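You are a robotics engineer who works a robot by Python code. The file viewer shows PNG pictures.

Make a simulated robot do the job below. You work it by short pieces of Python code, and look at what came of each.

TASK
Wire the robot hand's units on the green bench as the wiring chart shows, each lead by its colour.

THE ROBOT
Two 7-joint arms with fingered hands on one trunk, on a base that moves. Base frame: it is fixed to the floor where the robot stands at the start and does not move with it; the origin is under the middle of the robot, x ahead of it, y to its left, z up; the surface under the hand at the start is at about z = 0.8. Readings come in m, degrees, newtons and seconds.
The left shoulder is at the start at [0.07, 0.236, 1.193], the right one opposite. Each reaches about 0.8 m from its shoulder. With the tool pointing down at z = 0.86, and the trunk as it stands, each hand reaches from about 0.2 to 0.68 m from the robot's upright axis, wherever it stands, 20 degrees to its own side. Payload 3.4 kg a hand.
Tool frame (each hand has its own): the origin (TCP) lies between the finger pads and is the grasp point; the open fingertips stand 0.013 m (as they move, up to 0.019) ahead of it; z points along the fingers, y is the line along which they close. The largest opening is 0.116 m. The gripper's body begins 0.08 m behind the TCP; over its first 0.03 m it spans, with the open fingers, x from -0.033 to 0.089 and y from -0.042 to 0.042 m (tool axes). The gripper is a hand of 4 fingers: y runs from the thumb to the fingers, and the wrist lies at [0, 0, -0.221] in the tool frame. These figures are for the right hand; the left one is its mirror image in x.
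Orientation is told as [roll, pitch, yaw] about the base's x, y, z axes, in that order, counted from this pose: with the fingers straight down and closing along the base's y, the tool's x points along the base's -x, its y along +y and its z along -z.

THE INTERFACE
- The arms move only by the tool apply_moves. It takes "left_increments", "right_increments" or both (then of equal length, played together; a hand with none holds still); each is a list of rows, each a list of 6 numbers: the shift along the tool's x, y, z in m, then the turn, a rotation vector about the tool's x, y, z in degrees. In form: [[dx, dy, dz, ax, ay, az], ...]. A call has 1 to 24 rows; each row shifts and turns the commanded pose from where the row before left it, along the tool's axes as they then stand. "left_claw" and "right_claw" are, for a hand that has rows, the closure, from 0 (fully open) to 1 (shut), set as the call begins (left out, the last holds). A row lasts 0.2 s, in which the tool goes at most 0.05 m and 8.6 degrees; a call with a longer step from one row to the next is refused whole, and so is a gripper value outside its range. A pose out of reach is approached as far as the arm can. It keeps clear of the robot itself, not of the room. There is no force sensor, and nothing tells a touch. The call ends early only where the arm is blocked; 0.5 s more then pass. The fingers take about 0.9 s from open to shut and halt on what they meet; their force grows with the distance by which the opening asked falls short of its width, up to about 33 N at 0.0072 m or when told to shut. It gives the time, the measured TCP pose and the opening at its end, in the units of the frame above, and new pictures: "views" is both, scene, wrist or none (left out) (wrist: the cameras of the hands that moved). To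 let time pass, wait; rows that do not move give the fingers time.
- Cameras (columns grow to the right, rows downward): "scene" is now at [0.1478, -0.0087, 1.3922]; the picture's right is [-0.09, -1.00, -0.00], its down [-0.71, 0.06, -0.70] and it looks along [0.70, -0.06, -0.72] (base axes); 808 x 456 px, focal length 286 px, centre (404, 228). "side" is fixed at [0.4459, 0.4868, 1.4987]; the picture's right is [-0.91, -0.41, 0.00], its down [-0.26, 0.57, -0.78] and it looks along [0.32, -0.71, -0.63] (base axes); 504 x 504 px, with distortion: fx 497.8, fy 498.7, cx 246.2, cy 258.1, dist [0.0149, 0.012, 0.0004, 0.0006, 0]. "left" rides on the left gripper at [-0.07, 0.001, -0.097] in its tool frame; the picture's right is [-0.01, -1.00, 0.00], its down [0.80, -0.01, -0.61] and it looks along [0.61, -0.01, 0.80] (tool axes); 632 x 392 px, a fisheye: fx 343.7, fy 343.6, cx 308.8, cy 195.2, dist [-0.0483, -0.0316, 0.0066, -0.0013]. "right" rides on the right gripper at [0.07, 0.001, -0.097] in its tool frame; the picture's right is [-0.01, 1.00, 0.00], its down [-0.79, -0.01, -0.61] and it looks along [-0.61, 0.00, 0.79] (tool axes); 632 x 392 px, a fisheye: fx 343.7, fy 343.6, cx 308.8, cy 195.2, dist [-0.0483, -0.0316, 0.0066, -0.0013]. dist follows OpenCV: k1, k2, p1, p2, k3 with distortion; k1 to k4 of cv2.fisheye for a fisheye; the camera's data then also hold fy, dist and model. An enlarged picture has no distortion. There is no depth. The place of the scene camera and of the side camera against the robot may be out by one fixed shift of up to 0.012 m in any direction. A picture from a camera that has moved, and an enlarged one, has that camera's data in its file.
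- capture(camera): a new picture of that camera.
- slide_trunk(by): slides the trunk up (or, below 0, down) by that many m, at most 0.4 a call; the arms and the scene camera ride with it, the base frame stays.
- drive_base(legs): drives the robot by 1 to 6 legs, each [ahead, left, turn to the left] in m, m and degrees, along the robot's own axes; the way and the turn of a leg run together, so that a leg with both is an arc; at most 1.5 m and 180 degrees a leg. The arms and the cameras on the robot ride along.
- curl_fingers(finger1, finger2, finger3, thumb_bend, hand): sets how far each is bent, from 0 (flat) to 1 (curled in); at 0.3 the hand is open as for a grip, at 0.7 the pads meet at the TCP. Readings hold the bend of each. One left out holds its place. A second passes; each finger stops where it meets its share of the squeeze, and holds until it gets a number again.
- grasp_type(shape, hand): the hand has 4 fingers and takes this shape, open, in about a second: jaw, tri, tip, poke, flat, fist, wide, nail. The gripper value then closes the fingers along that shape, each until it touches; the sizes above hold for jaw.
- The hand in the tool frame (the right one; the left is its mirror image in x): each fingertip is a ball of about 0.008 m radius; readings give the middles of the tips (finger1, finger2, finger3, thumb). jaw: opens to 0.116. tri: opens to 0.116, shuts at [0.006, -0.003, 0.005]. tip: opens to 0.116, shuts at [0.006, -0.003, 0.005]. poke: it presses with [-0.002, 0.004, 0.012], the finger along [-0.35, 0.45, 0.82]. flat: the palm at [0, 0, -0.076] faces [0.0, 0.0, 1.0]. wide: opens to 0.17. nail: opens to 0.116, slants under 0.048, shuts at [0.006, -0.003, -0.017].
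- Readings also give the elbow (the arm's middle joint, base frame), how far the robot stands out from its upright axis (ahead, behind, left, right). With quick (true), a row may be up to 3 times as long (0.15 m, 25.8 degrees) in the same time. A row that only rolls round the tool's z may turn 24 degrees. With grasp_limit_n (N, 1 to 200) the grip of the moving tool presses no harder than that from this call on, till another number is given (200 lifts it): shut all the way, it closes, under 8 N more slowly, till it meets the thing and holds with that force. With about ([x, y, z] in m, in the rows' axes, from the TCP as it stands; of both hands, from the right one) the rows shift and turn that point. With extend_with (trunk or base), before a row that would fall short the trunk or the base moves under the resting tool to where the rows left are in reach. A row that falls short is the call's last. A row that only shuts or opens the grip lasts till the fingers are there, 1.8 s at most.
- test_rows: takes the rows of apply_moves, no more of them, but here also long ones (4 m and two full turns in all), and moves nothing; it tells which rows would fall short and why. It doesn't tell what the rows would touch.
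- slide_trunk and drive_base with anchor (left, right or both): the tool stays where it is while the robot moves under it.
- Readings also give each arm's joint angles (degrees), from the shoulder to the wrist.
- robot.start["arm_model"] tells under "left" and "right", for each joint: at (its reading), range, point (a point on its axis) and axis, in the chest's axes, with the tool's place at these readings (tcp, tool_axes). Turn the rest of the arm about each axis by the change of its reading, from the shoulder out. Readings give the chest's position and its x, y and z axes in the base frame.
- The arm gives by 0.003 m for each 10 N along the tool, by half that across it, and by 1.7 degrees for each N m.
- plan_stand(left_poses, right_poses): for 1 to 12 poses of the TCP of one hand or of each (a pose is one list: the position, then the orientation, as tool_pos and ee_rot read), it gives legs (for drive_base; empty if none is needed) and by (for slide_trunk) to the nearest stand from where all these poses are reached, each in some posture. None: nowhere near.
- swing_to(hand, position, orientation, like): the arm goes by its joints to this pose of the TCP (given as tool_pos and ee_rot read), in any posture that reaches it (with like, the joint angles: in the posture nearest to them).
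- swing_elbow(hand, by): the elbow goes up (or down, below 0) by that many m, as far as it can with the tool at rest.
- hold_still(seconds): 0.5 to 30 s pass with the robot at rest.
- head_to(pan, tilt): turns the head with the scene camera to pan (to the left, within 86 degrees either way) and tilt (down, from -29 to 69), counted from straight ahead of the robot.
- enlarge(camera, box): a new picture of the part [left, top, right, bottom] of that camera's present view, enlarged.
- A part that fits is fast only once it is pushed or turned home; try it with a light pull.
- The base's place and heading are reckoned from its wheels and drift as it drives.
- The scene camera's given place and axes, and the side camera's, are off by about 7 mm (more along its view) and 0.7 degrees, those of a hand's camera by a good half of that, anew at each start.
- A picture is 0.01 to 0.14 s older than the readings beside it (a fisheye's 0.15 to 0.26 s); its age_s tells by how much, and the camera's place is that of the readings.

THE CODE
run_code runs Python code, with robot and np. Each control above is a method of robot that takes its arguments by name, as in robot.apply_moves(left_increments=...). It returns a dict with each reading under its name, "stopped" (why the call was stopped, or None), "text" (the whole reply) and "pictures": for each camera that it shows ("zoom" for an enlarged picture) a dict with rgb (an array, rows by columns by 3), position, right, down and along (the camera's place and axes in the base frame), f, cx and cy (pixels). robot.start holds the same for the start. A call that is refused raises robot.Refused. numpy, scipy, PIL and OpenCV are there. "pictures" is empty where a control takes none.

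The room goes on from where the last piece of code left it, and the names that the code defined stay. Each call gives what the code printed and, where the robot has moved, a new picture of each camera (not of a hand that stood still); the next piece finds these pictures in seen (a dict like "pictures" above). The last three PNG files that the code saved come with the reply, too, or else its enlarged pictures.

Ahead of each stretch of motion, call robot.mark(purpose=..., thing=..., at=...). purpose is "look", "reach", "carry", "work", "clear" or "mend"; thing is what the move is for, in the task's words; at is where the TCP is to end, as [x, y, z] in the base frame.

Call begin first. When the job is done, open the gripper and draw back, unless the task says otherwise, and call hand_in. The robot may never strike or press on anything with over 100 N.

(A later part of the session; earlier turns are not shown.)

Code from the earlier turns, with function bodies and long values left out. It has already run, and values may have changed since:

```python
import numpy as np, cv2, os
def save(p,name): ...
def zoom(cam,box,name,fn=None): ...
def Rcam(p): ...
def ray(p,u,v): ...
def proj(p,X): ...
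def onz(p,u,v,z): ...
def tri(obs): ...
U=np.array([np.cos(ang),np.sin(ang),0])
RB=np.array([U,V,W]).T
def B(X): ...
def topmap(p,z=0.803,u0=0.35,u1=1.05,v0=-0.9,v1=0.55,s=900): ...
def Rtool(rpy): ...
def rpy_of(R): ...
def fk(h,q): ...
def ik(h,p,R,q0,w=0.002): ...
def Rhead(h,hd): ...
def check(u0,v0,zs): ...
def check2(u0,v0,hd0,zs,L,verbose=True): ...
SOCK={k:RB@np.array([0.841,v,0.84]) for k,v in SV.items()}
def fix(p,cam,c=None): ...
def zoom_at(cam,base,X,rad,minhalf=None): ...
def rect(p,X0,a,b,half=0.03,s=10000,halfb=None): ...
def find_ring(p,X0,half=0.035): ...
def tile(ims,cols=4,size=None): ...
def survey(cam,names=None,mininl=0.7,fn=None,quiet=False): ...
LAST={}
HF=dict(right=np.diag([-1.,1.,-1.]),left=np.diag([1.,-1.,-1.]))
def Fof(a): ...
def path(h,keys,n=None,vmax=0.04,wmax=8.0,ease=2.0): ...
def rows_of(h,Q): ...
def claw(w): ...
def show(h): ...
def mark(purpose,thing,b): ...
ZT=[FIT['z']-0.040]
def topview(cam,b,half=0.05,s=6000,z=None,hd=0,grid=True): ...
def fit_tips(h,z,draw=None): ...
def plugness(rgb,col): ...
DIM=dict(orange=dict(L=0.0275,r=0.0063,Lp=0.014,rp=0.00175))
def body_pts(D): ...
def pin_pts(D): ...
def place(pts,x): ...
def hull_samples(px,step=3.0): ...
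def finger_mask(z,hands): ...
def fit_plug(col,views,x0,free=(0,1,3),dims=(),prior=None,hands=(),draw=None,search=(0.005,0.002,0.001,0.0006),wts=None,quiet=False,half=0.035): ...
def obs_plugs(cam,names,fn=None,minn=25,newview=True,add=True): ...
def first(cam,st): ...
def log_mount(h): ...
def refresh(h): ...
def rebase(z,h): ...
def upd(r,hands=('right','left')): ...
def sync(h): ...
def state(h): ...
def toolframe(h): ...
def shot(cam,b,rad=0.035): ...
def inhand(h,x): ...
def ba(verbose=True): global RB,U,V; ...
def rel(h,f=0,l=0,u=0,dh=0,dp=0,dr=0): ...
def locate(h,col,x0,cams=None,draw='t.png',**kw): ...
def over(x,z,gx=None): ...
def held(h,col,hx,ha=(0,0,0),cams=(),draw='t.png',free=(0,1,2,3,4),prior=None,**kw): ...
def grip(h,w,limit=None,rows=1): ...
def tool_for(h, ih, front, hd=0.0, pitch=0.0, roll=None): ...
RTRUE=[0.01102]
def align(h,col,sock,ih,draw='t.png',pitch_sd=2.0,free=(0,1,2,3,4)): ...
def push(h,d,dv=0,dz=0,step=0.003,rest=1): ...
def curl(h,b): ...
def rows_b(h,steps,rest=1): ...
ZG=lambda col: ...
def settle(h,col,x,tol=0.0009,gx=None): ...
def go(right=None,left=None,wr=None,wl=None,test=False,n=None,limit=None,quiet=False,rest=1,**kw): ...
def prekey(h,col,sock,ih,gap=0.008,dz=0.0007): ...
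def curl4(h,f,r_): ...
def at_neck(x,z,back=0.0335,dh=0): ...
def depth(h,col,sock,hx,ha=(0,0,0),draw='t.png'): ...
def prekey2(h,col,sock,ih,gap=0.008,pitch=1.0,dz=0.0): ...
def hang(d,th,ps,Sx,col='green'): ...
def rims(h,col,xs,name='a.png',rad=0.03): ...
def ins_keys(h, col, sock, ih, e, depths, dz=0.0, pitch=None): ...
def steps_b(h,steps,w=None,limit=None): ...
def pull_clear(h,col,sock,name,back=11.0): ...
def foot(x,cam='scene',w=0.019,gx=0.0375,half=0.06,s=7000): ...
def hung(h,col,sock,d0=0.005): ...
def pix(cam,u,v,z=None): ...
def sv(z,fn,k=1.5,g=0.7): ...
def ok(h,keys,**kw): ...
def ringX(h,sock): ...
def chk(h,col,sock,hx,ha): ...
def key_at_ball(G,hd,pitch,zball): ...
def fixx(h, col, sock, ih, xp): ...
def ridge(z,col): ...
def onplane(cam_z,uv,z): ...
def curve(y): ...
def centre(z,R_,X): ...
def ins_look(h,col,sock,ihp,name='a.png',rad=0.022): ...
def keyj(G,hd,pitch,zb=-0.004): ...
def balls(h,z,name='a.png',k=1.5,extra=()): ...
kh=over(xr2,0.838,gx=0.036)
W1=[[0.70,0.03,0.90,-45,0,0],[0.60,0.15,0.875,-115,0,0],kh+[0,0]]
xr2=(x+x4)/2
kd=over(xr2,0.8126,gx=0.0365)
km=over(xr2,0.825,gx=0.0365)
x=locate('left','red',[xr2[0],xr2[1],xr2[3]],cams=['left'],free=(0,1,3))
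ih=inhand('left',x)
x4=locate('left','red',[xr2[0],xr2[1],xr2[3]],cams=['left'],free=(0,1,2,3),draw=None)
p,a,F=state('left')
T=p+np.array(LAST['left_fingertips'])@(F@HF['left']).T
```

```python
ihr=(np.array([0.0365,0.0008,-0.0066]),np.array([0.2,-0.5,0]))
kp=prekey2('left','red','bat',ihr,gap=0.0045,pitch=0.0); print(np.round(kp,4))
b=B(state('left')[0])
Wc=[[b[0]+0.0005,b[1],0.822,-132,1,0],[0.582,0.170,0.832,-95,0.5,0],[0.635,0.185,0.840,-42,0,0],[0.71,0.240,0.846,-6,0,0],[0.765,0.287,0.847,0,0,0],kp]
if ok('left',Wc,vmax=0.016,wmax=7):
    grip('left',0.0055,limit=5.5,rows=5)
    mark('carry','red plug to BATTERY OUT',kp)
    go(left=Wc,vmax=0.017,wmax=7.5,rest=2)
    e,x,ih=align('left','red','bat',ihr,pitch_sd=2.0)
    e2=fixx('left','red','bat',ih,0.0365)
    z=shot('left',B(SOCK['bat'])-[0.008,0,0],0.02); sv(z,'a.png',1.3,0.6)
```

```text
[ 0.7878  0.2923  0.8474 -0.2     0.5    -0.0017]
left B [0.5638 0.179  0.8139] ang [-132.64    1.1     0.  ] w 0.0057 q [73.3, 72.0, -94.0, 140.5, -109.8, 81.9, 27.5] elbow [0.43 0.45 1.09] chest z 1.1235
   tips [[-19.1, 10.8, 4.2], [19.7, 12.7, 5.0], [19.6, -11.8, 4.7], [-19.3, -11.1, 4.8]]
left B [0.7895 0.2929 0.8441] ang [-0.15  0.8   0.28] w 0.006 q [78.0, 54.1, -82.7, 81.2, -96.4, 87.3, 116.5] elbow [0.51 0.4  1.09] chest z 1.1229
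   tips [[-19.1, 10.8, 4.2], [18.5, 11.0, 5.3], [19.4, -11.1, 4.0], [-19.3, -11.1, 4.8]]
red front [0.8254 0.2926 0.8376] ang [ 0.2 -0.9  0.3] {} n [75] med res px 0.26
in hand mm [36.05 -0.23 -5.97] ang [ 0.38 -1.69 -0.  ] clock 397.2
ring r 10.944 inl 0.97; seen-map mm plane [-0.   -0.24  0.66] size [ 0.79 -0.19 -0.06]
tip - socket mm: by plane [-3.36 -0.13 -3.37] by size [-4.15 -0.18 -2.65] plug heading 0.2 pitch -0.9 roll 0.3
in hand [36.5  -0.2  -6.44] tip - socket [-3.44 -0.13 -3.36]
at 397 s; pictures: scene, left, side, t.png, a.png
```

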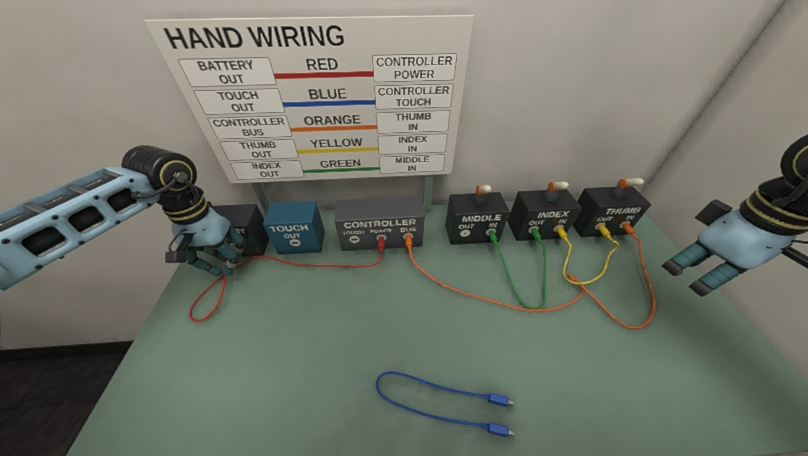

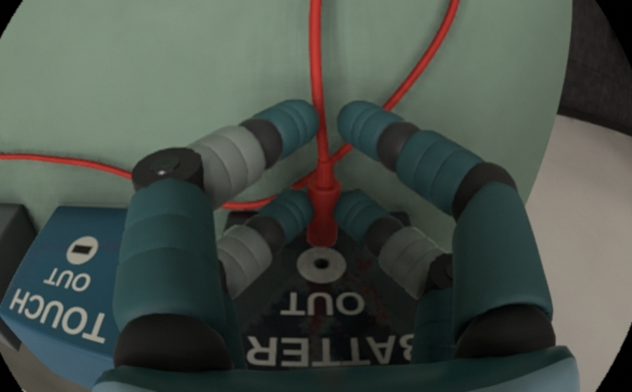

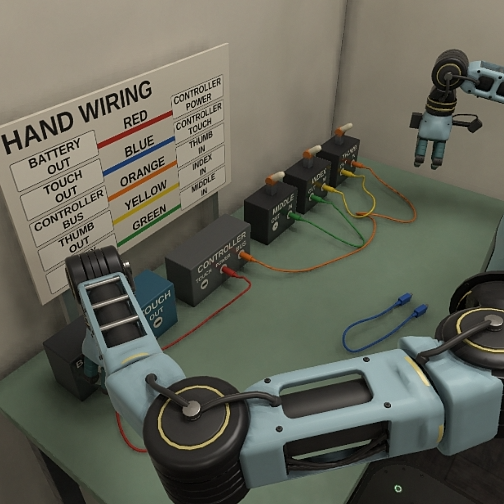

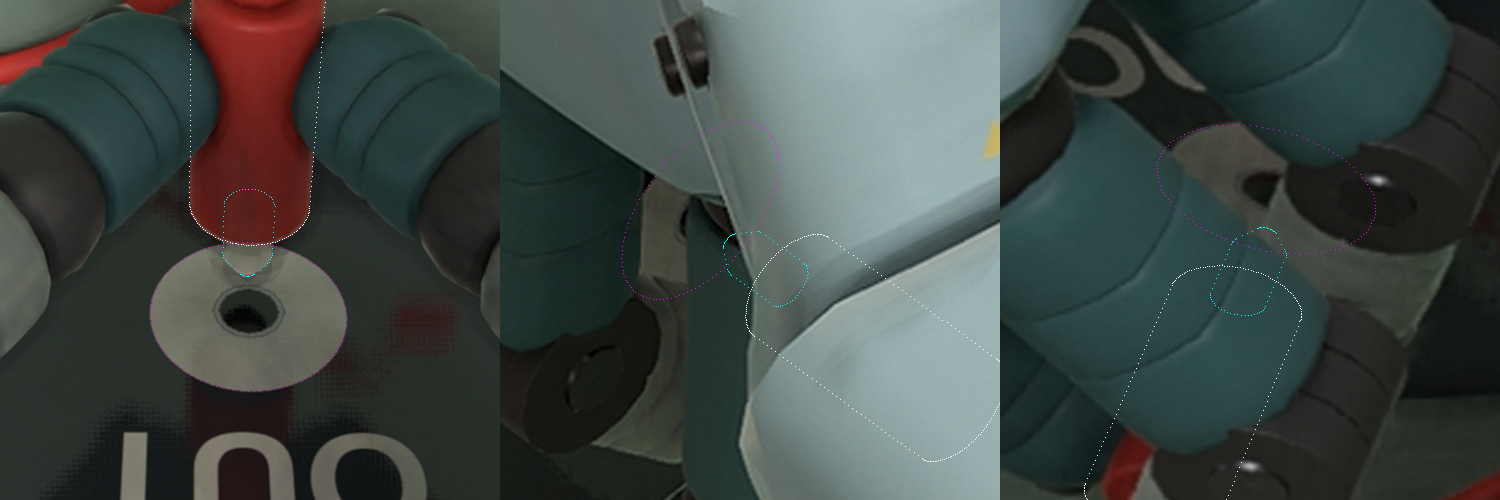

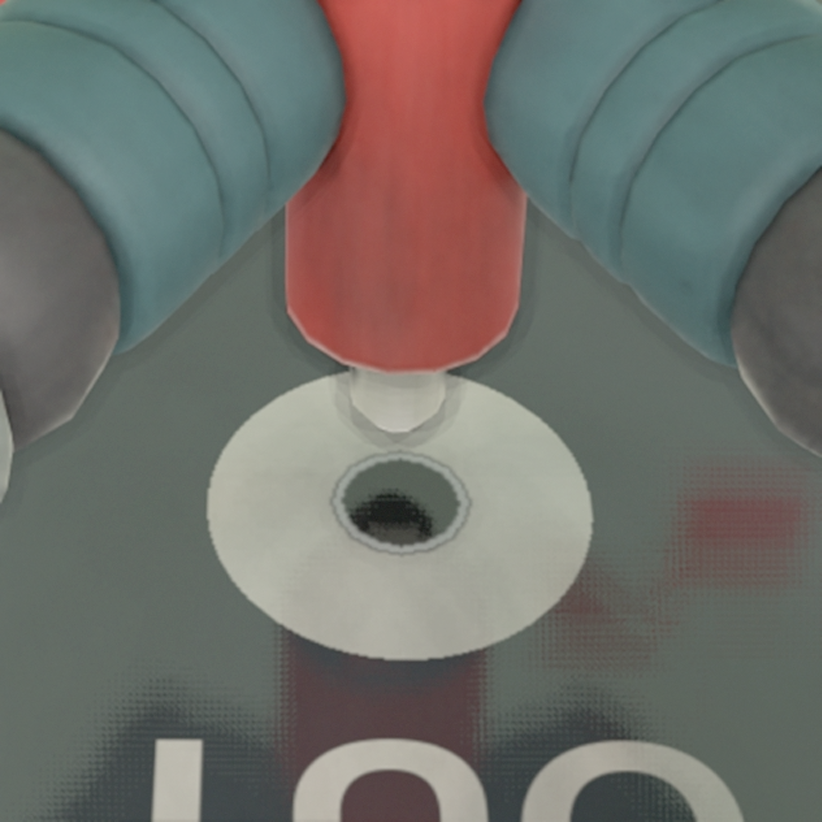

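```python
mark('work','red plug into BATTERY OUT',B(SOCK['bat'])-[0.042,0,-0.007])
steps_b('left',[[0.6,0.1,1.7],[1.4,0.05,1.35],[0.6,0,0],[0,0,0],[0,0,0]])
e,x,ih=align('left','red','bat',(np.array([0.0362,-0.0002,-0.0062]),np.array([0.4,-1.5,0])),pitch_sd=2.0,draw=None)
e2=fixx('left','red','bat',ih,0.0364)
z=shot('left',B(SOCK['bat'])-[0.008,0,0],0.02); sv(z,'a.png',1.3,0.6)
```

```text
left B [0.7906 0.2932 0.8476] ang [-0.14  0.84  0.28] w 0.0054 q [78.4, 53.8, -82.5, 80.6, -96.3, 87.7, 116.2] elbow [0.51 0.4  1.09] chest z 1.1229
   tips [[-19.1, 10.8, 4.2], [18.5, 11.0, 5.3], [18.9, -10.8, 5.4], [-19.3, -11.1, 4.8]]
red front [0.8265 0.2928 0.8406] ang [0.3 0.1 0.3] {} n [83] med res px 0.25
in hand mm [35.93 -0.35 -6.56] ang [ 0.43 -0.69 -0.  ] clock 398.6
ring r 11.072 inl 0.81; seen-map mm plane [-0.    0.44 -0.17] size [-0.53  0.41  0.34]
tip - socket mm: by plane [-2.32 -0.58  0.24] by size [-1.79 -0.55 -0.27] plug heading 0.3 pitch 0.1 roll 0.3
in hand [36.4  -0.32 -7.05] tip - socket [-1.5  -0.53 -0.6 ]
at 399 s; pictures: scene, left, side, a.png
```

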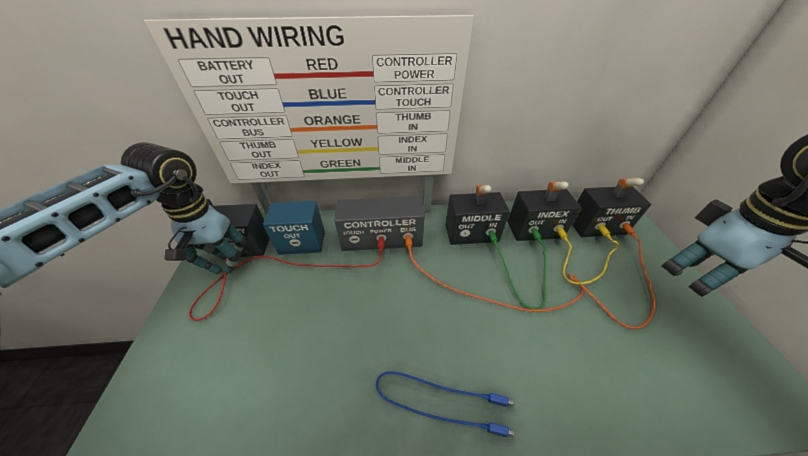

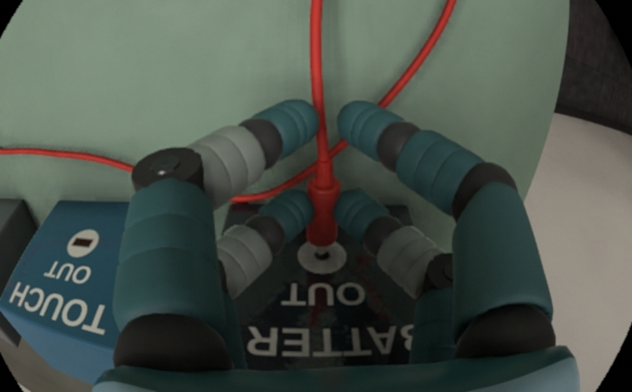

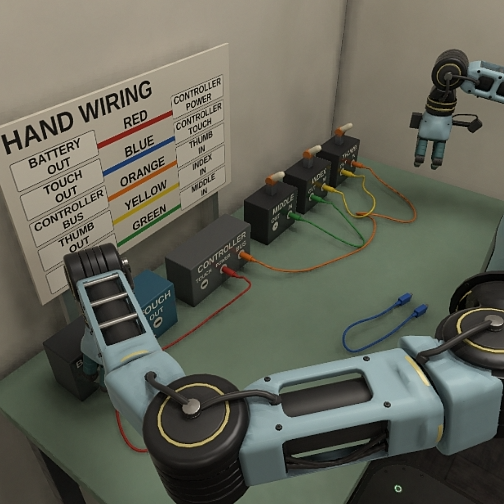

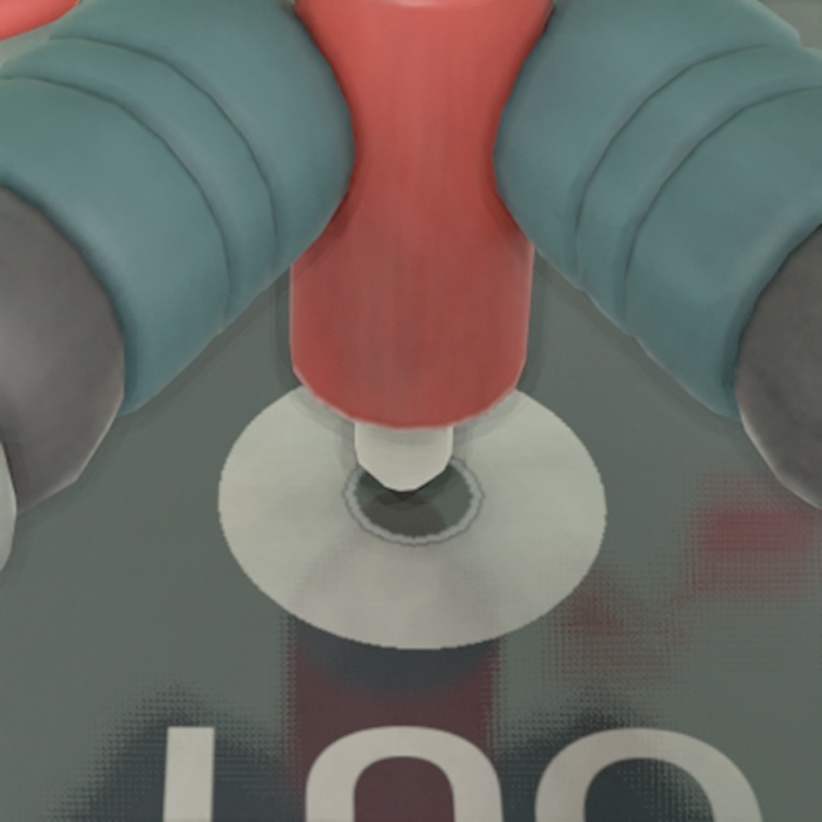

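```python
steps_b('left',[[0.8,0.55,0.5],[1.6,0,0.1],[2.0,0,0],[2.0,0,0],[1.0,0,0],[0,0,0]])
x,ih=ins_look('left','red','bat',ih)
```

```text
left B [0.7967 0.2941 0.8488] ang [-0.19  1.02  0.3 ] w 0.0054 q [80.0, 52.4, -84.6, 77.8, -95.3, 87.2, 115.1] elbow [0.51 0.4  1.09] chest z 1.1245
   tips [[-19.1, 10.8, 4.2], [18.5, 11.0, 5.3], [18.9, -10.8, 5.4], [-19.3, -11.1, 4.8]]
red front [0.832  0.2932 0.8403] ang [-0.3  3.5  0.3] {} n [80] med res px 0.29
in hand mm [35.52 -0.78 -7.9 ] ang [-0.16  2.44  0.01] clock 400.3
if on axis: depth 3.2 lateral 0.23 in hand [35.2 -0.8 -7.6] | raw front-socket [-6.   0.3 -0.3] TCP-socket [-41.4   1.1   8.2]
at 400 s; pictures: scene, left, side, a.png
```

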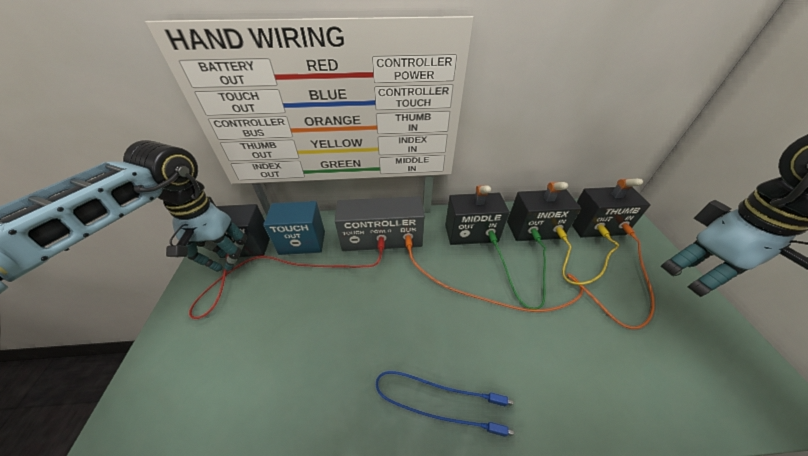

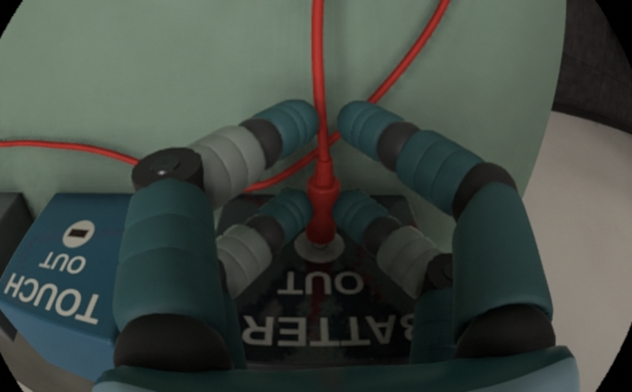

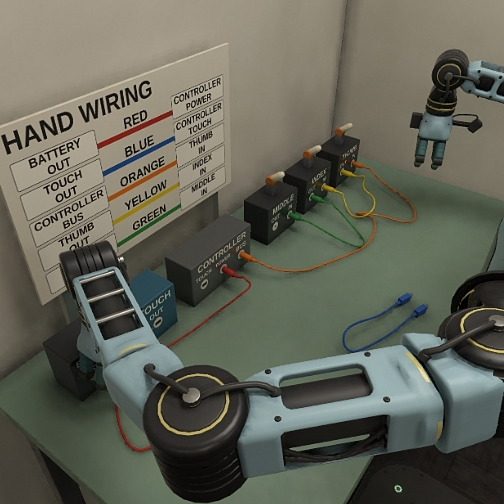

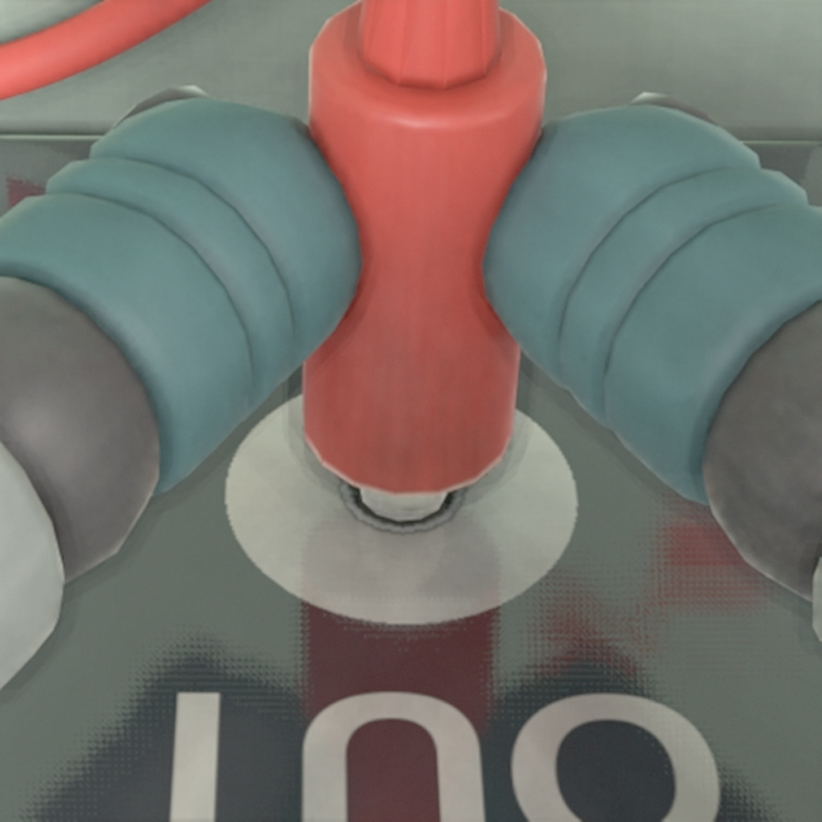

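```python
steps_b('left',[[0.8,-0.3,-1.0],[1.0,0,-0.4],[0,0,0]])
Sx,c=ringX('left','bat'); Sb=B(Sx); Sb[0]=0.8383
x,ih=ins_look('left','red','bat',ih,name='b.png')
grip('left',0.020,rows=2)
Sx,c=ringX('left','bat'); Sb=B(Sx); print(Sb)
k1=keyj(Sb+[-0.031,0.0002,0.002],-0.2,3.5); k2=keyj(Sb+[-0.0385,0.0,-0.002],-0.2,6); print(np.round(k1,4),np.round(k2,4))
mark('work','red plug into BATTERY OUT',k2)
go(left=[k1,k2],vmax=0.006,wmax=2,rest=2)
d=hung('left','red','bat',0.0035)
Sx,c=ringX('left','bat'); rims('left','red',[hang(0.0035,t,0,Sx,'red') for t in (0,-4,-8)],rad=0.04)
```

```text
left B [0.7978 0.2938 0.8478] ang [-0.22  1.05  0.31] w 0.0053 q [79.9, 52.0, -84.7, 77.3, -95.3, 87.0, 114.9] elbow [0.51 0.39 1.09] chest z 1.1237
   tips [[-19.1, 10.8, 4.2], [18.5, 11.0, 5.3], [18.9, -10.8, 5.4], [-19.3, -11.1, 4.8]]
red front [0.8331 0.2931 0.8399] ang [-0.3  1.3  0.3] {} n [81] med res px 0.48
in hand mm [35.43 -0.63 -7.25] ang [-0.13  0.25  0.01] clock 401.0
if on axis: depth 3.5 lateral 0.22 in hand [34.7 -0.7 -6.5] | raw front-socket [-5.2  0.3 -0.8] TCP-socket [-40.5   1.    7.1]
left B [0.8002 0.2934 0.8467] ang [-0.11  0.76  0.29] w 0.0193 q [79.9, 52.0, -84.6, 77.3, -95.4, 86.8, 114.9] elbow [0.51 0.39 1.09] chest z 1.123
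   tips [[-19.3, 18.4, 4.3], [18.5, 16.7, 4.2], [19.1, -16.6, 4.0], [-19.5, -17.8, 4.9]]
[0.8381 0.2929 0.8405]
[ 0.7883  0.2932  0.8477 -0.2     3.5     0.    ] [ 0.7811  0.293   0.8445 -0.2     6.      0.    ]
left B [0.7811 0.2934 0.8448] ang [-0.46  6.04 -0.05] w 0.0202 q [79.7, 51.7, -84.9, 76.6, -93.1, 91.0, 114.2] elbow [0.51 0.39 1.09] chest z 1.123
   tips [[-19.3, 18.4, 4.3], [18.8, 17.6, 4.5], [19.0, -18.1, 4.3], [-19.5, -17.8, 4.9]]
red front [0.8327 0.2937 0.8395] ang [-1.  -2.7 -0. ] {} n [151] med res px 0.25
in hand mm [51.84  0.74  0.17] ang [-0.58 -8.78  0.11] clock 404.4
depth 3.7 pitch -2.7 heading -1.0 | shoulder - socket [-33.9   0.8  -1.8] | balls - shoulder [-4.9 -0.7  0. ] | balls - socket [-38.8   0.1  -1.8]
at 404 s; pictures: scene, left, side, b.png, t.png, a.png
```

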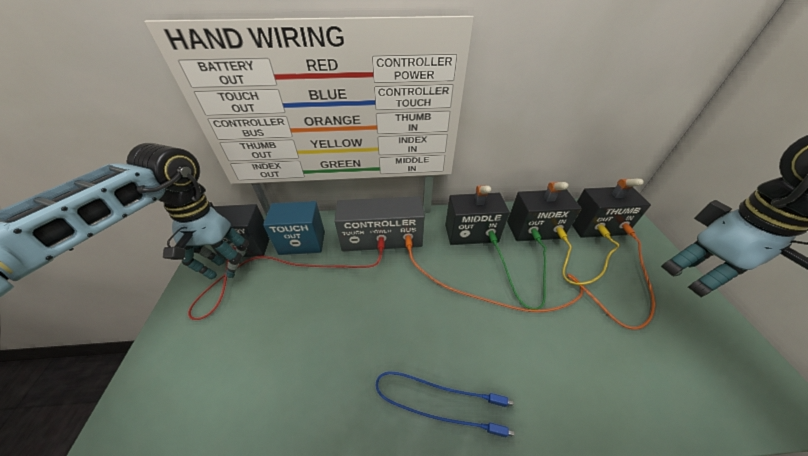

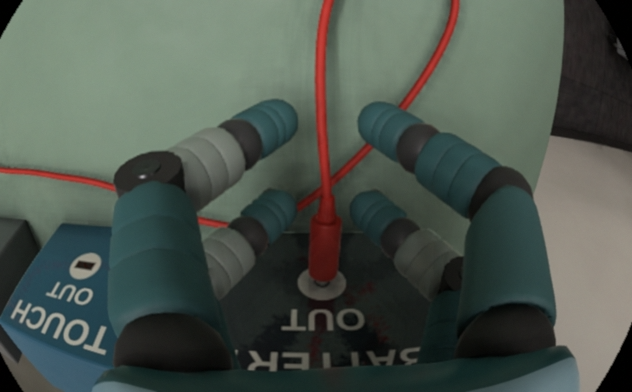

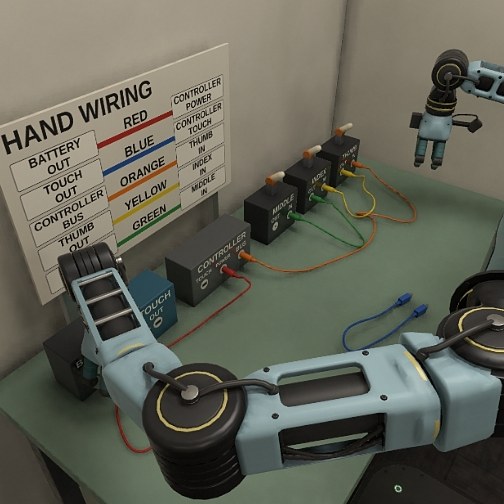

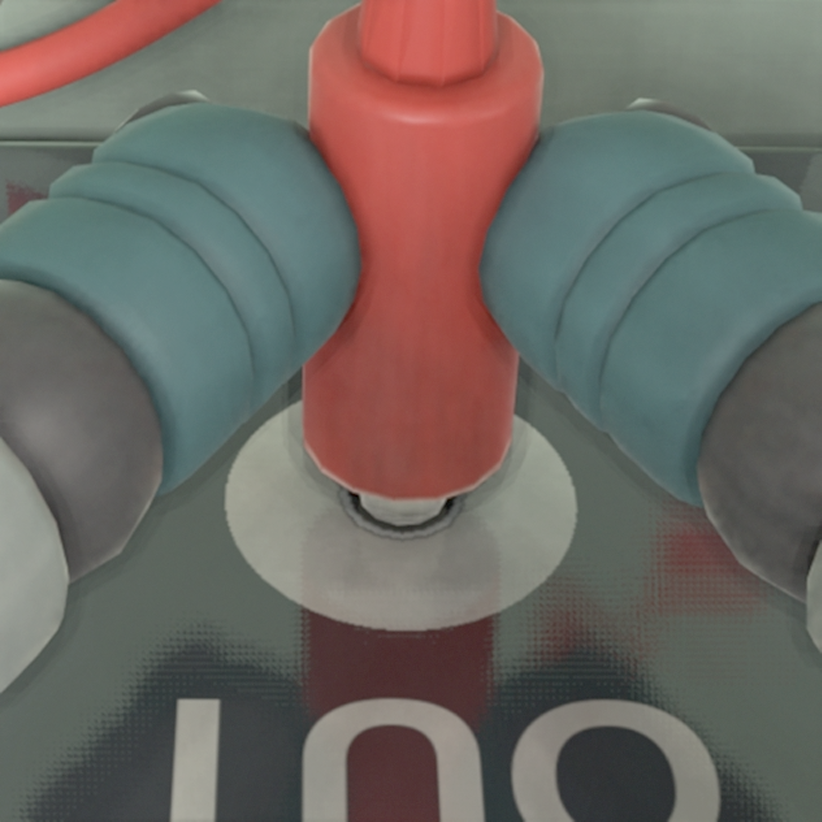

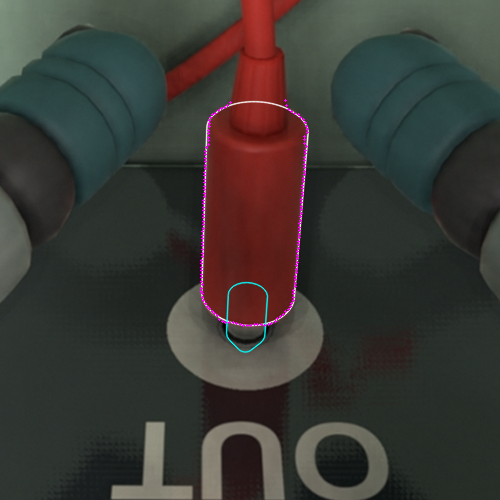

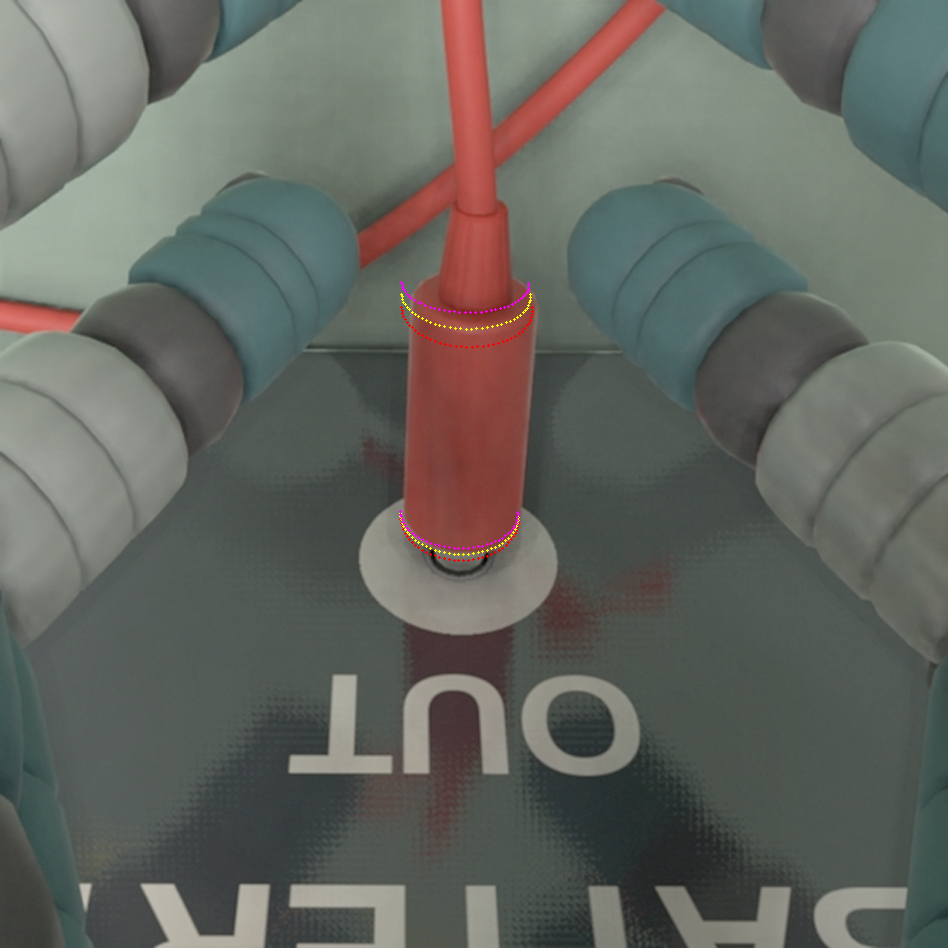

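```python
steps_b('left',[[0,0,-1.1],[0,0,0],[0,0,0],[0,0,0]],w=0.003,limit=200)
mark('work','red plug into BATTERY OUT',B(state('left')[0])+[0.008,0,0.002])
steps_b('left',[[0.5,0,1.2],[1.3,0,0.6],[1.5,0,0.1],[1.5,0,0],[1.5,0,0],[1.5,0,0],[1.4,0,0],[1.3,0,0],[0,0,0],[0,0,0]])
x,ih=chk('left','red','bat',np.array([0.0505,0.0005,0.0005]),(0,-6,0))
```

```text
left B [0.781  0.2923 0.8446] ang [-0.45  5.92 -0.04] w 0.0029 q [79.6, 51.7, -84.9, 76.7, -93.1, 90.8, 114.4] elbow [0.51 0.39 1.09] chest z 1.123
   tips [[-19.0, 9.7, 4.8], [19.0, 10.0, 4.8], [19.2, -10.2, 4.8], [-18.9, -9.3, 4.9]]
left B [0.791  0.2923 0.8466] ang [-0.43  6.   -0.09] w 0.0032 q [80.0, 49.4, -84.7, 73.0, -93.2, 91.3, 112.9] elbow [0.52 0.39 1.09] chest z 1.1239
   tips [[-19.0, 9.7, 4.8], [18.9, 12.0, 5.2], [18.8, -12.3, 5.0], [-19.4, -9.8, 4.0]]
red front [0.8444 0.2931 0.8394] ang [ 2.3 -0.9 -0.1] {} n [67] med res px 0.23
in hand mm [53.9   1.21 -1.49] ang [ 2.7  -6.88 -0.28] clock 409.2
depth 13.8 balls - socket [-29.   -0.5  -1.9] ring-map [-0.1 -0.3  1. ]
at 409 s; pictures: scene, left, side, a.png
```

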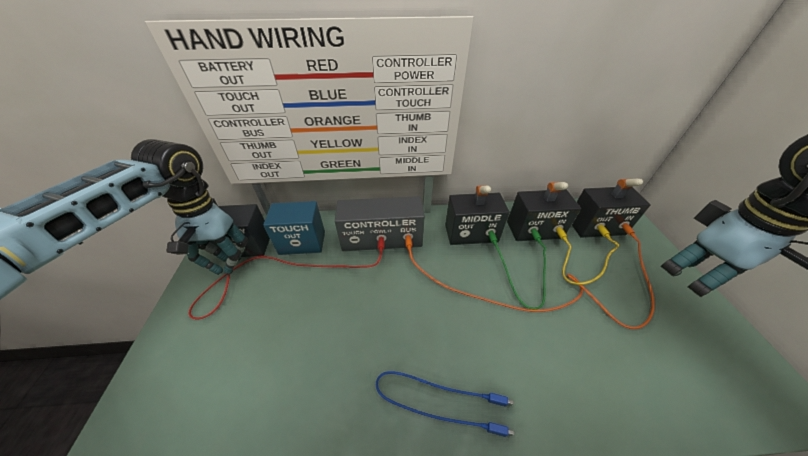

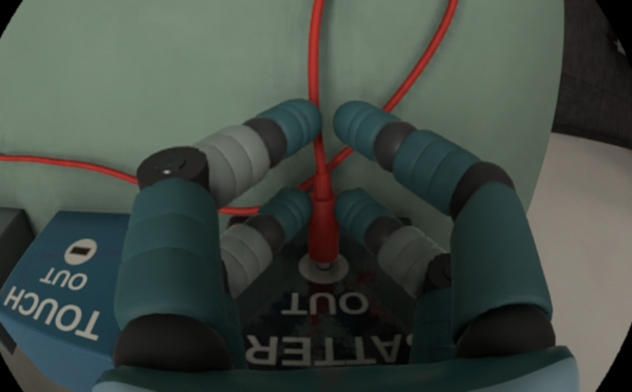

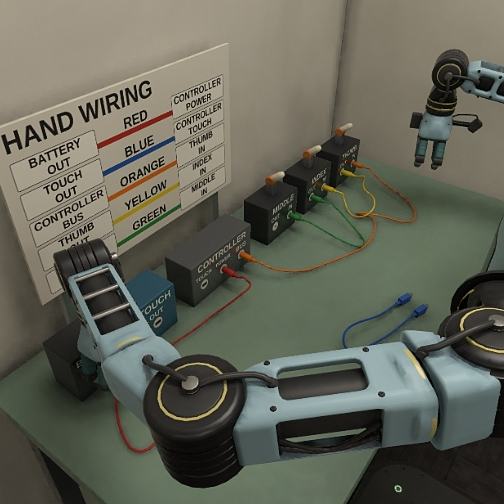

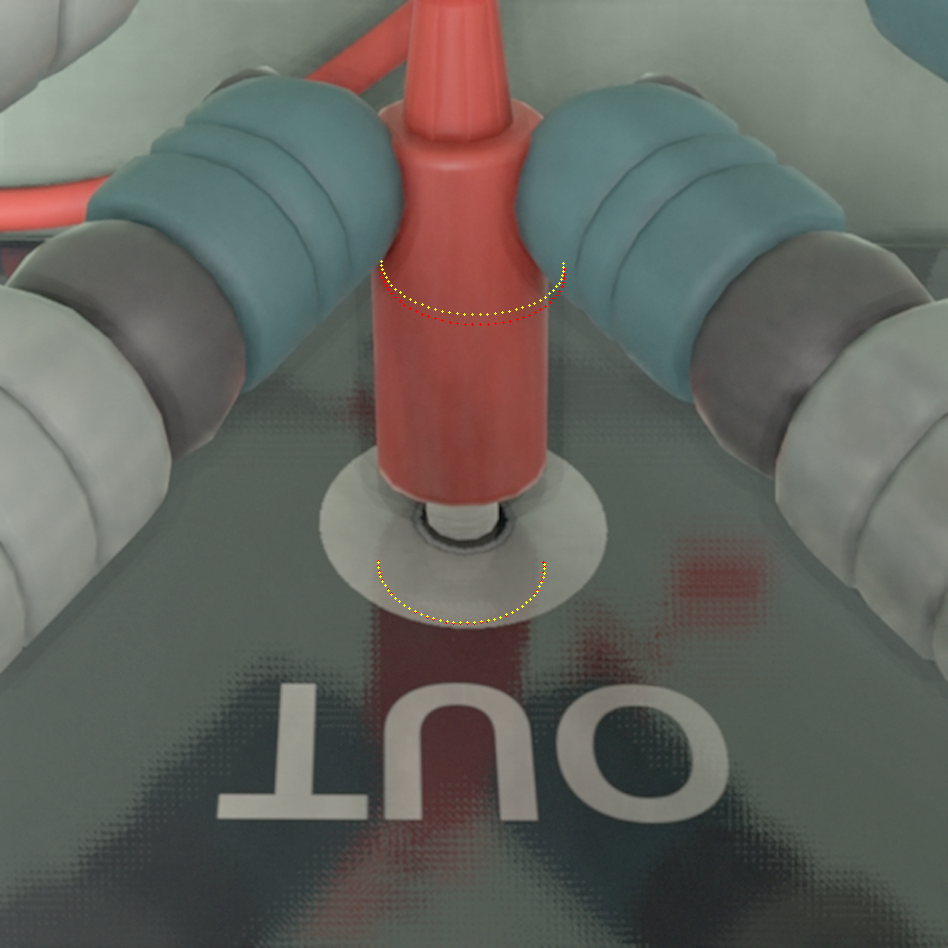

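```python
Sx,c=ringX('left','bat')
z=shot('left',B(Sx)-[0.022,0,0.004],0.04)
x0=hang(0.0033,-8,1.5,Sx,'red'); x,D,ims=fit_plug('red',[z],x0,free=(0,1,2,3,4),hands=['left'],prior={4:10.},search=(0.003,0.002,0.001,0.0006))
print(B(place(np.array([[0.0095,0,0]]),x)[0]-Sx)*1000)
th=np.linspace(0,2*np.pi,60); ex=[]
for d,t,cl in ((0.0033,-8,(255,255,0)),(0.0033,-12,(255,0,255))):
    xx=hang(d,t,x[3],Sx,'red')
    for X,r in ((0,0.0064),(-0.0281,0.0064),(-0.0381,0.0026)): ex.append((place(np.c_[np.full(60,X),r*np.cos(th),r*np.sin(th)],xx),cl))
T=balls('left',shot('left',B(Sx)-[0.024,0,0],0.03),extra=ex); print([(B(t-Sx)*1000).round(1) for t in T],LAST['clock'])
```

```text
red front [0.833  0.2926 0.8402] ang [ 2.2 -6.9  0. ] {} n [100] med res px 0.20
[ 4.2643  0.2029 -0.1447]
[array([-66.7, -10.1,   2.3]), array([-29. , -12.6,  -2. ]), array([-28.9,  11.7,  -1.9]), array([-66.8,   9.4,   3.1])] 409.2
at 409 s; pictures: a.png
```

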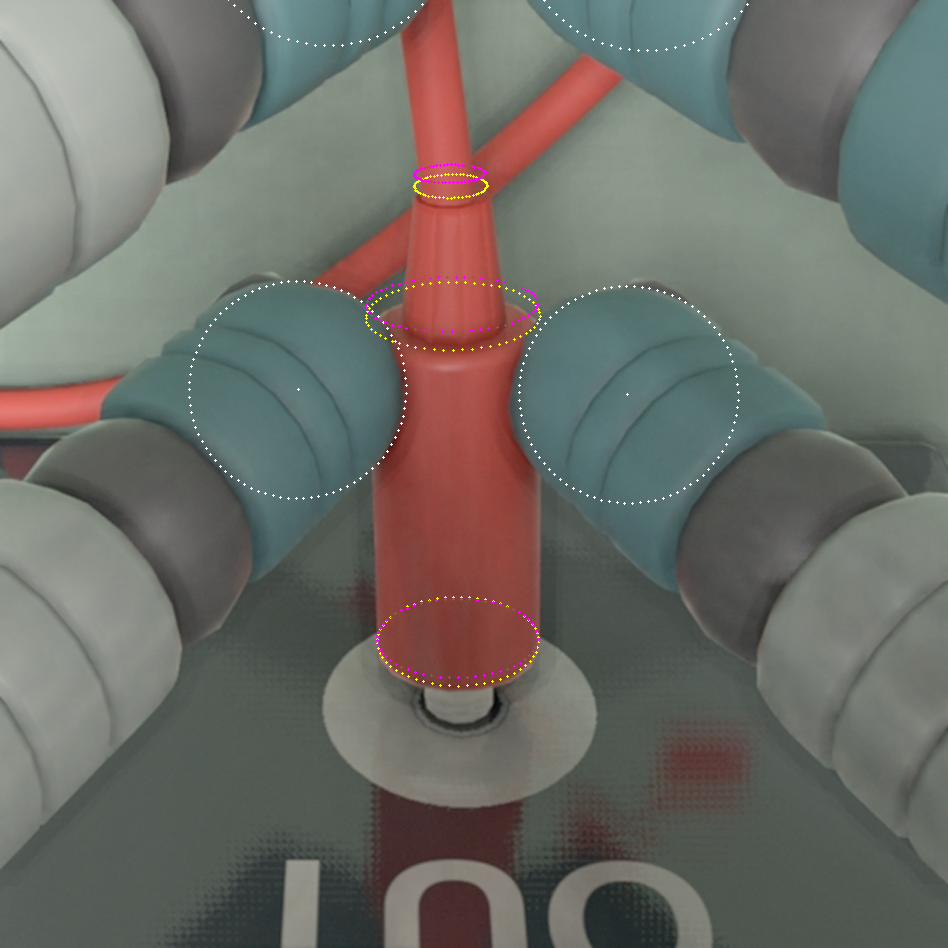

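```python
mark('mend','red plug into BATTERY OUT',B(state('left')[0])+[-0.010,0,-0.001])
steps_b('left',[[-0.8,0,0],[0,0,0],[-4.5,0.3,-0.6],[-5,0.3,-0.6],[0,0,0],[0,0,0]],w=0.019)
d=hung('left','red','bat',0.0035)
```

```text
left B [0.782  0.2927 0.8436] ang [-0.43  5.96 -0.07] w 0.0196 q [79.6, 51.6, -84.7, 76.6, -93.2, 91.0, 114.3] elbow [0.52 0.39 1.09] chest z 1.1233
   tips [[-19.2, 18.0, 5.1], [19.5, 19.2, 5.3], [19.2, -16.6, 3.8], [-19.0, -17.9, 4.8]]
red front [0.8321 0.2928 0.8383] ang [ 2.  -5.2  0. ] {} n [153] med res px 0.24
in hand mm [50.38  0.51 -0.08] ang [  2.45 -11.15  -0.19] clock 411.0
depth 3.8 pitch -5.2 heading 2.0 | shoulder - socket [-33.7  -1.1  -3.2] | balls - shoulder [-3.8 -0.6  1.8] | balls - socket [-37.6  -1.8  -1.4]
at 411 s; pictures: scene, left, side, t.png
```

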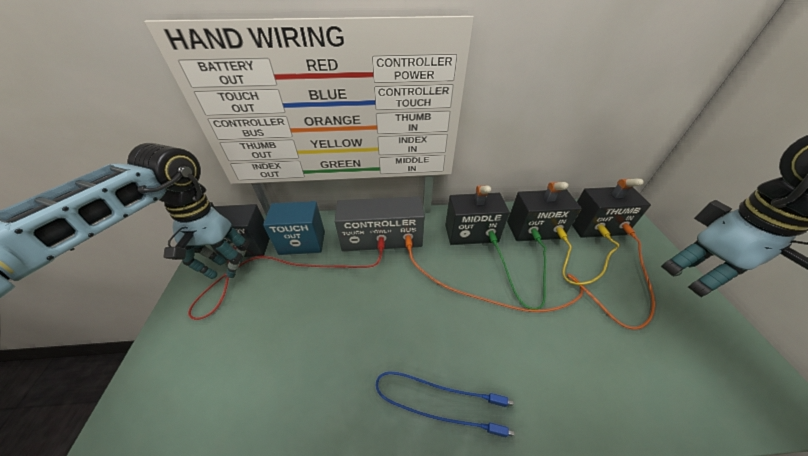

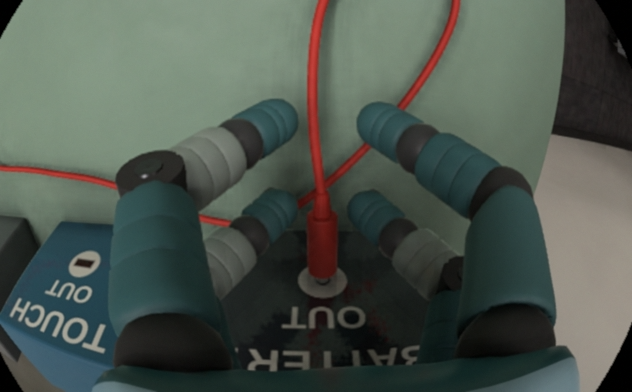

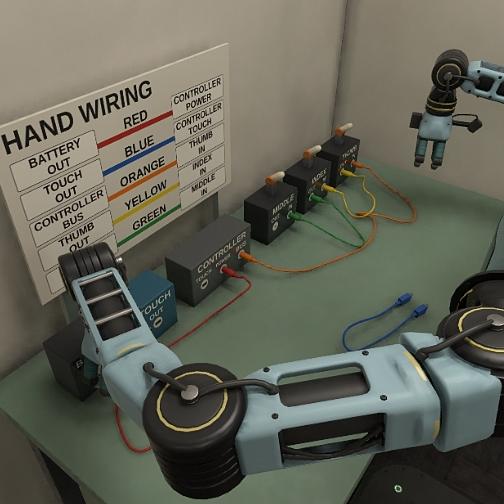

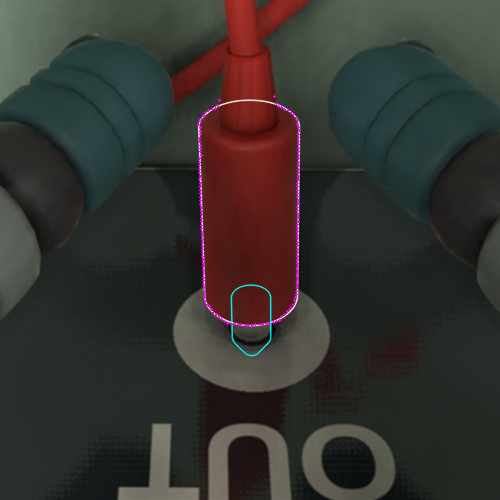

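```python
def hung2(h,col,sock,d0=0.0035,th0=-4,hd0=0):
    S=SOCK[sock]; rs=[]
    for rad in (0.016,0.02,0.024):
        z=shot(h,B(S),rad); r=find_ring(z,S,0.022); c=z['position']; rs.append((r['X'],c+(r['X']-c)*RTRUE[0]/r['r']))
    Xp,Xs=np.mean(rs,0); print('plane - size',(B(Xp-Xs)*1000).round(2),'size - map',(B(Xs-S)*1000).round(2))
    Sx=0.25*Xp+0.75*Xs
    ihh=inhand(h,hang(d0,th0,hd0,Sx,col)); x,ih,zs=held(h,col,ihh[0],ihh[1],prior={4:5.0},draw=None)
    P=RB@x[:3]; Fp=Fof(x[3:6])
    def f(t): 
        Q=c+(P-c)*t; s=((Sx-Q)@U)/(Fp[:,0]@U); return (Q+Fp[:,0]*s-Sx)[2]+0.00015
    t=1-f(1)/((f(1.01)-f(1))/0.01); Q=c+(P-c)*t; sh=Q-Fp[:,0]*DIM[col]['L']
    p,a,F=state(h); ball=p+F@np.array([0.019,0,-0.0047]) if LAST[h+'_shape']=='jaw' else p+F@np.array([0.019,0,0.0173])
    print('depth %.1f pitch %.1f heading %.1f range shift %.1f | shoulder - socket'%((DIM[col]['Lp']+B(Q-Sx)[0])*1000,x[4],x[3],(t-1)*np.linalg.norm(P-c)*1000),(B(sh-Sx)*1000).round(1),'| balls - shoulder',(B(ball-sh)*1000).round(1),'| balls - socket',(B(ball-Sx)*1000).round(1))
    return B(ball-sh),B(sh-Sx),Sx,x
d=hung2('left','red','bat',th0=-5,hd0=2)
rims('left','red',[hang(0.0036,t,2,d[2],'red') for t in (0,-4,-8)],rad=0.04)
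```

```text
plane - size [ 1.13  0.07 -1.11] size - map [-1.13 -0.07 -0.91]
red front [0.8321 0.2928 0.8381] ang [ 2. -5.  0.] {} n [151] med res px 0.23
in hand mm [50.47  0.53 -0.2 ] ang [  2.42 -10.96  -0.18] clock 411.0
depth 3.7 pitch -5.0 heading 2.0 range shift -0.7 | shoulder - socket [-33.7  -1.1  -3.1] | balls - shoulder [-3.3  0.7  0.8] | balls - socket [-37.1  -0.4  -2.3]
at 411 s; pictures: a.png
```

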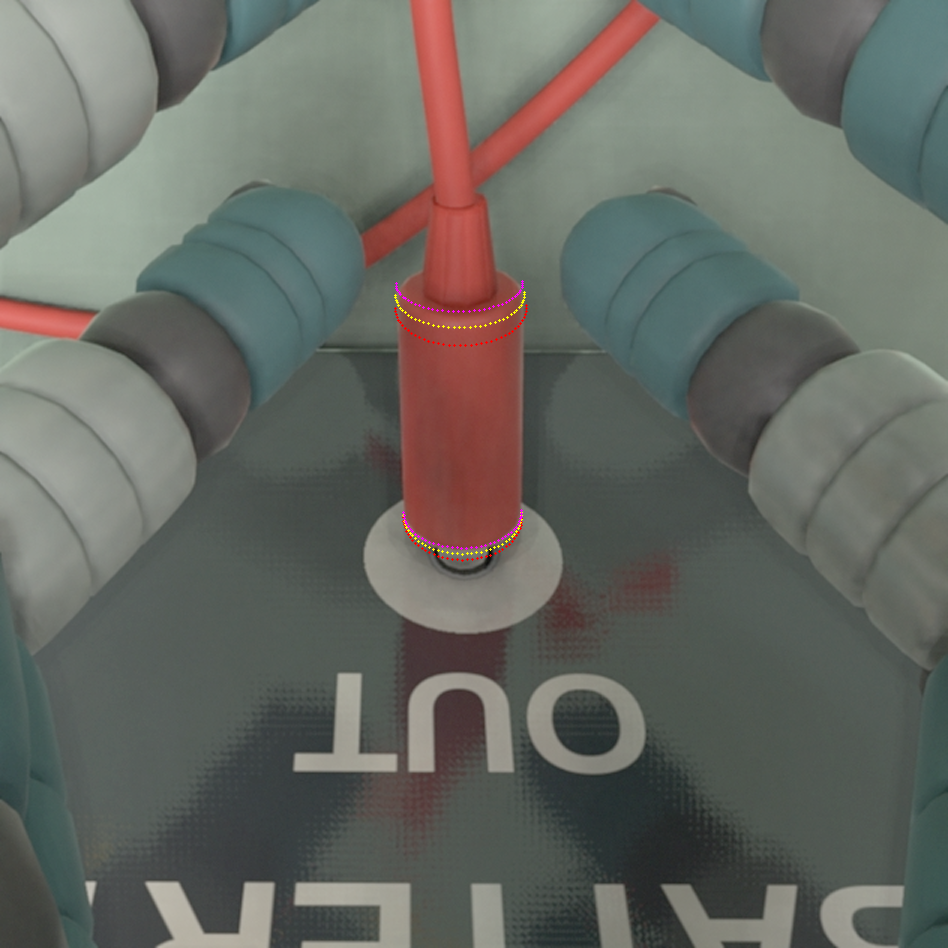

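```python
steps_b('left',[[-1.6,0,-2.5],[0,0,0]])
steps_b('left',[[0,0,0],[0,0,0],[0,0,0],[0,0.2,1.6],[0.2,0.2,1.6],[0,0,0],[0,0,0]],w=0.0,limit=200)
d=hung2('left','red','bat',th0=-1,hd0=0)
th=np.linspace(0,2*np.pi,60); ex=[]
for dd,t,cl in ((0.0035,0,(255,255,0)),(0.0035,-3,(255,0,255))):
    xx=hang(dd,t,d[3][3],d[2],'red')
    for X,r in ((0,0.0064),(-0.0281,0.0064),(-0.0381,0.0026)): ex.append((place(np.c_[np.full(60,X),r*np.cos(th),r*np.sin(th)],xx),cl))
T=balls('left',shot('left',B(d[2])-[0.024,0,0],0.03),extra=ex); print([(B(t-d[2])*1000).round(1) for t in T],LAST['clock'])
```

```text
left B [0.7795 0.294  0.8424] ang [-0.46  5.96 -0.02] w 0.0196 q [79.3, 52.0, -84.8, 77.1, -93.3, 90.7, 114.4] elbow [0.51 0.39 1.09] chest z 1.1233
   tips [[-19.2, 18.0, 5.1], [19.5, 19.2, 5.3], [19.2, -16.6, 3.8], [-19.0, -17.9, 4.8]]
left B [0.7799 0.2935 0.8442] ang [-0.43  6.12 -0.17] w 0.0 q [79.5, 51.9, -84.7, 77.0, -93.1, 91.0, 114.4] elbow [0.51 0.39 1.09] chest z 1.123
   tips [[-18.8, 5.4, 3.6], [19.5, 7.8, 4.4], [18.6, -9.1, 4.1], [-18.6, -3.4, 3.2]]
plane - size [-0.06 -0.    0.06] size - map [0.06 0.13 0.43]
red front [0.8335 0.2933 0.8392] ang [ 0.3  4.6 -0. ] {} n [105] med res px 0.15
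in hand mm [53.79  0.21  0.68] ang [ 0.67 -1.51  0.1 ] clock 413.8
depth 2.5 pitch 4.6 heading 0.3 range shift -3.0 | shoulder - socket [-35.   -0.    2.7] | balls - shoulder [-5.1  0.3 -6. ] | balls - socket [-40.    0.2  -3.4]
[array([-77.5,  -4.9,   1.8]), array([-39.6,  -7.6,  -3.1]), array([-40.3,   9.4,  -2.7]), array([-77.2,   3.9,   2.1])] 413.8
at 414 s; pictures: scene, left, side, a.png
```

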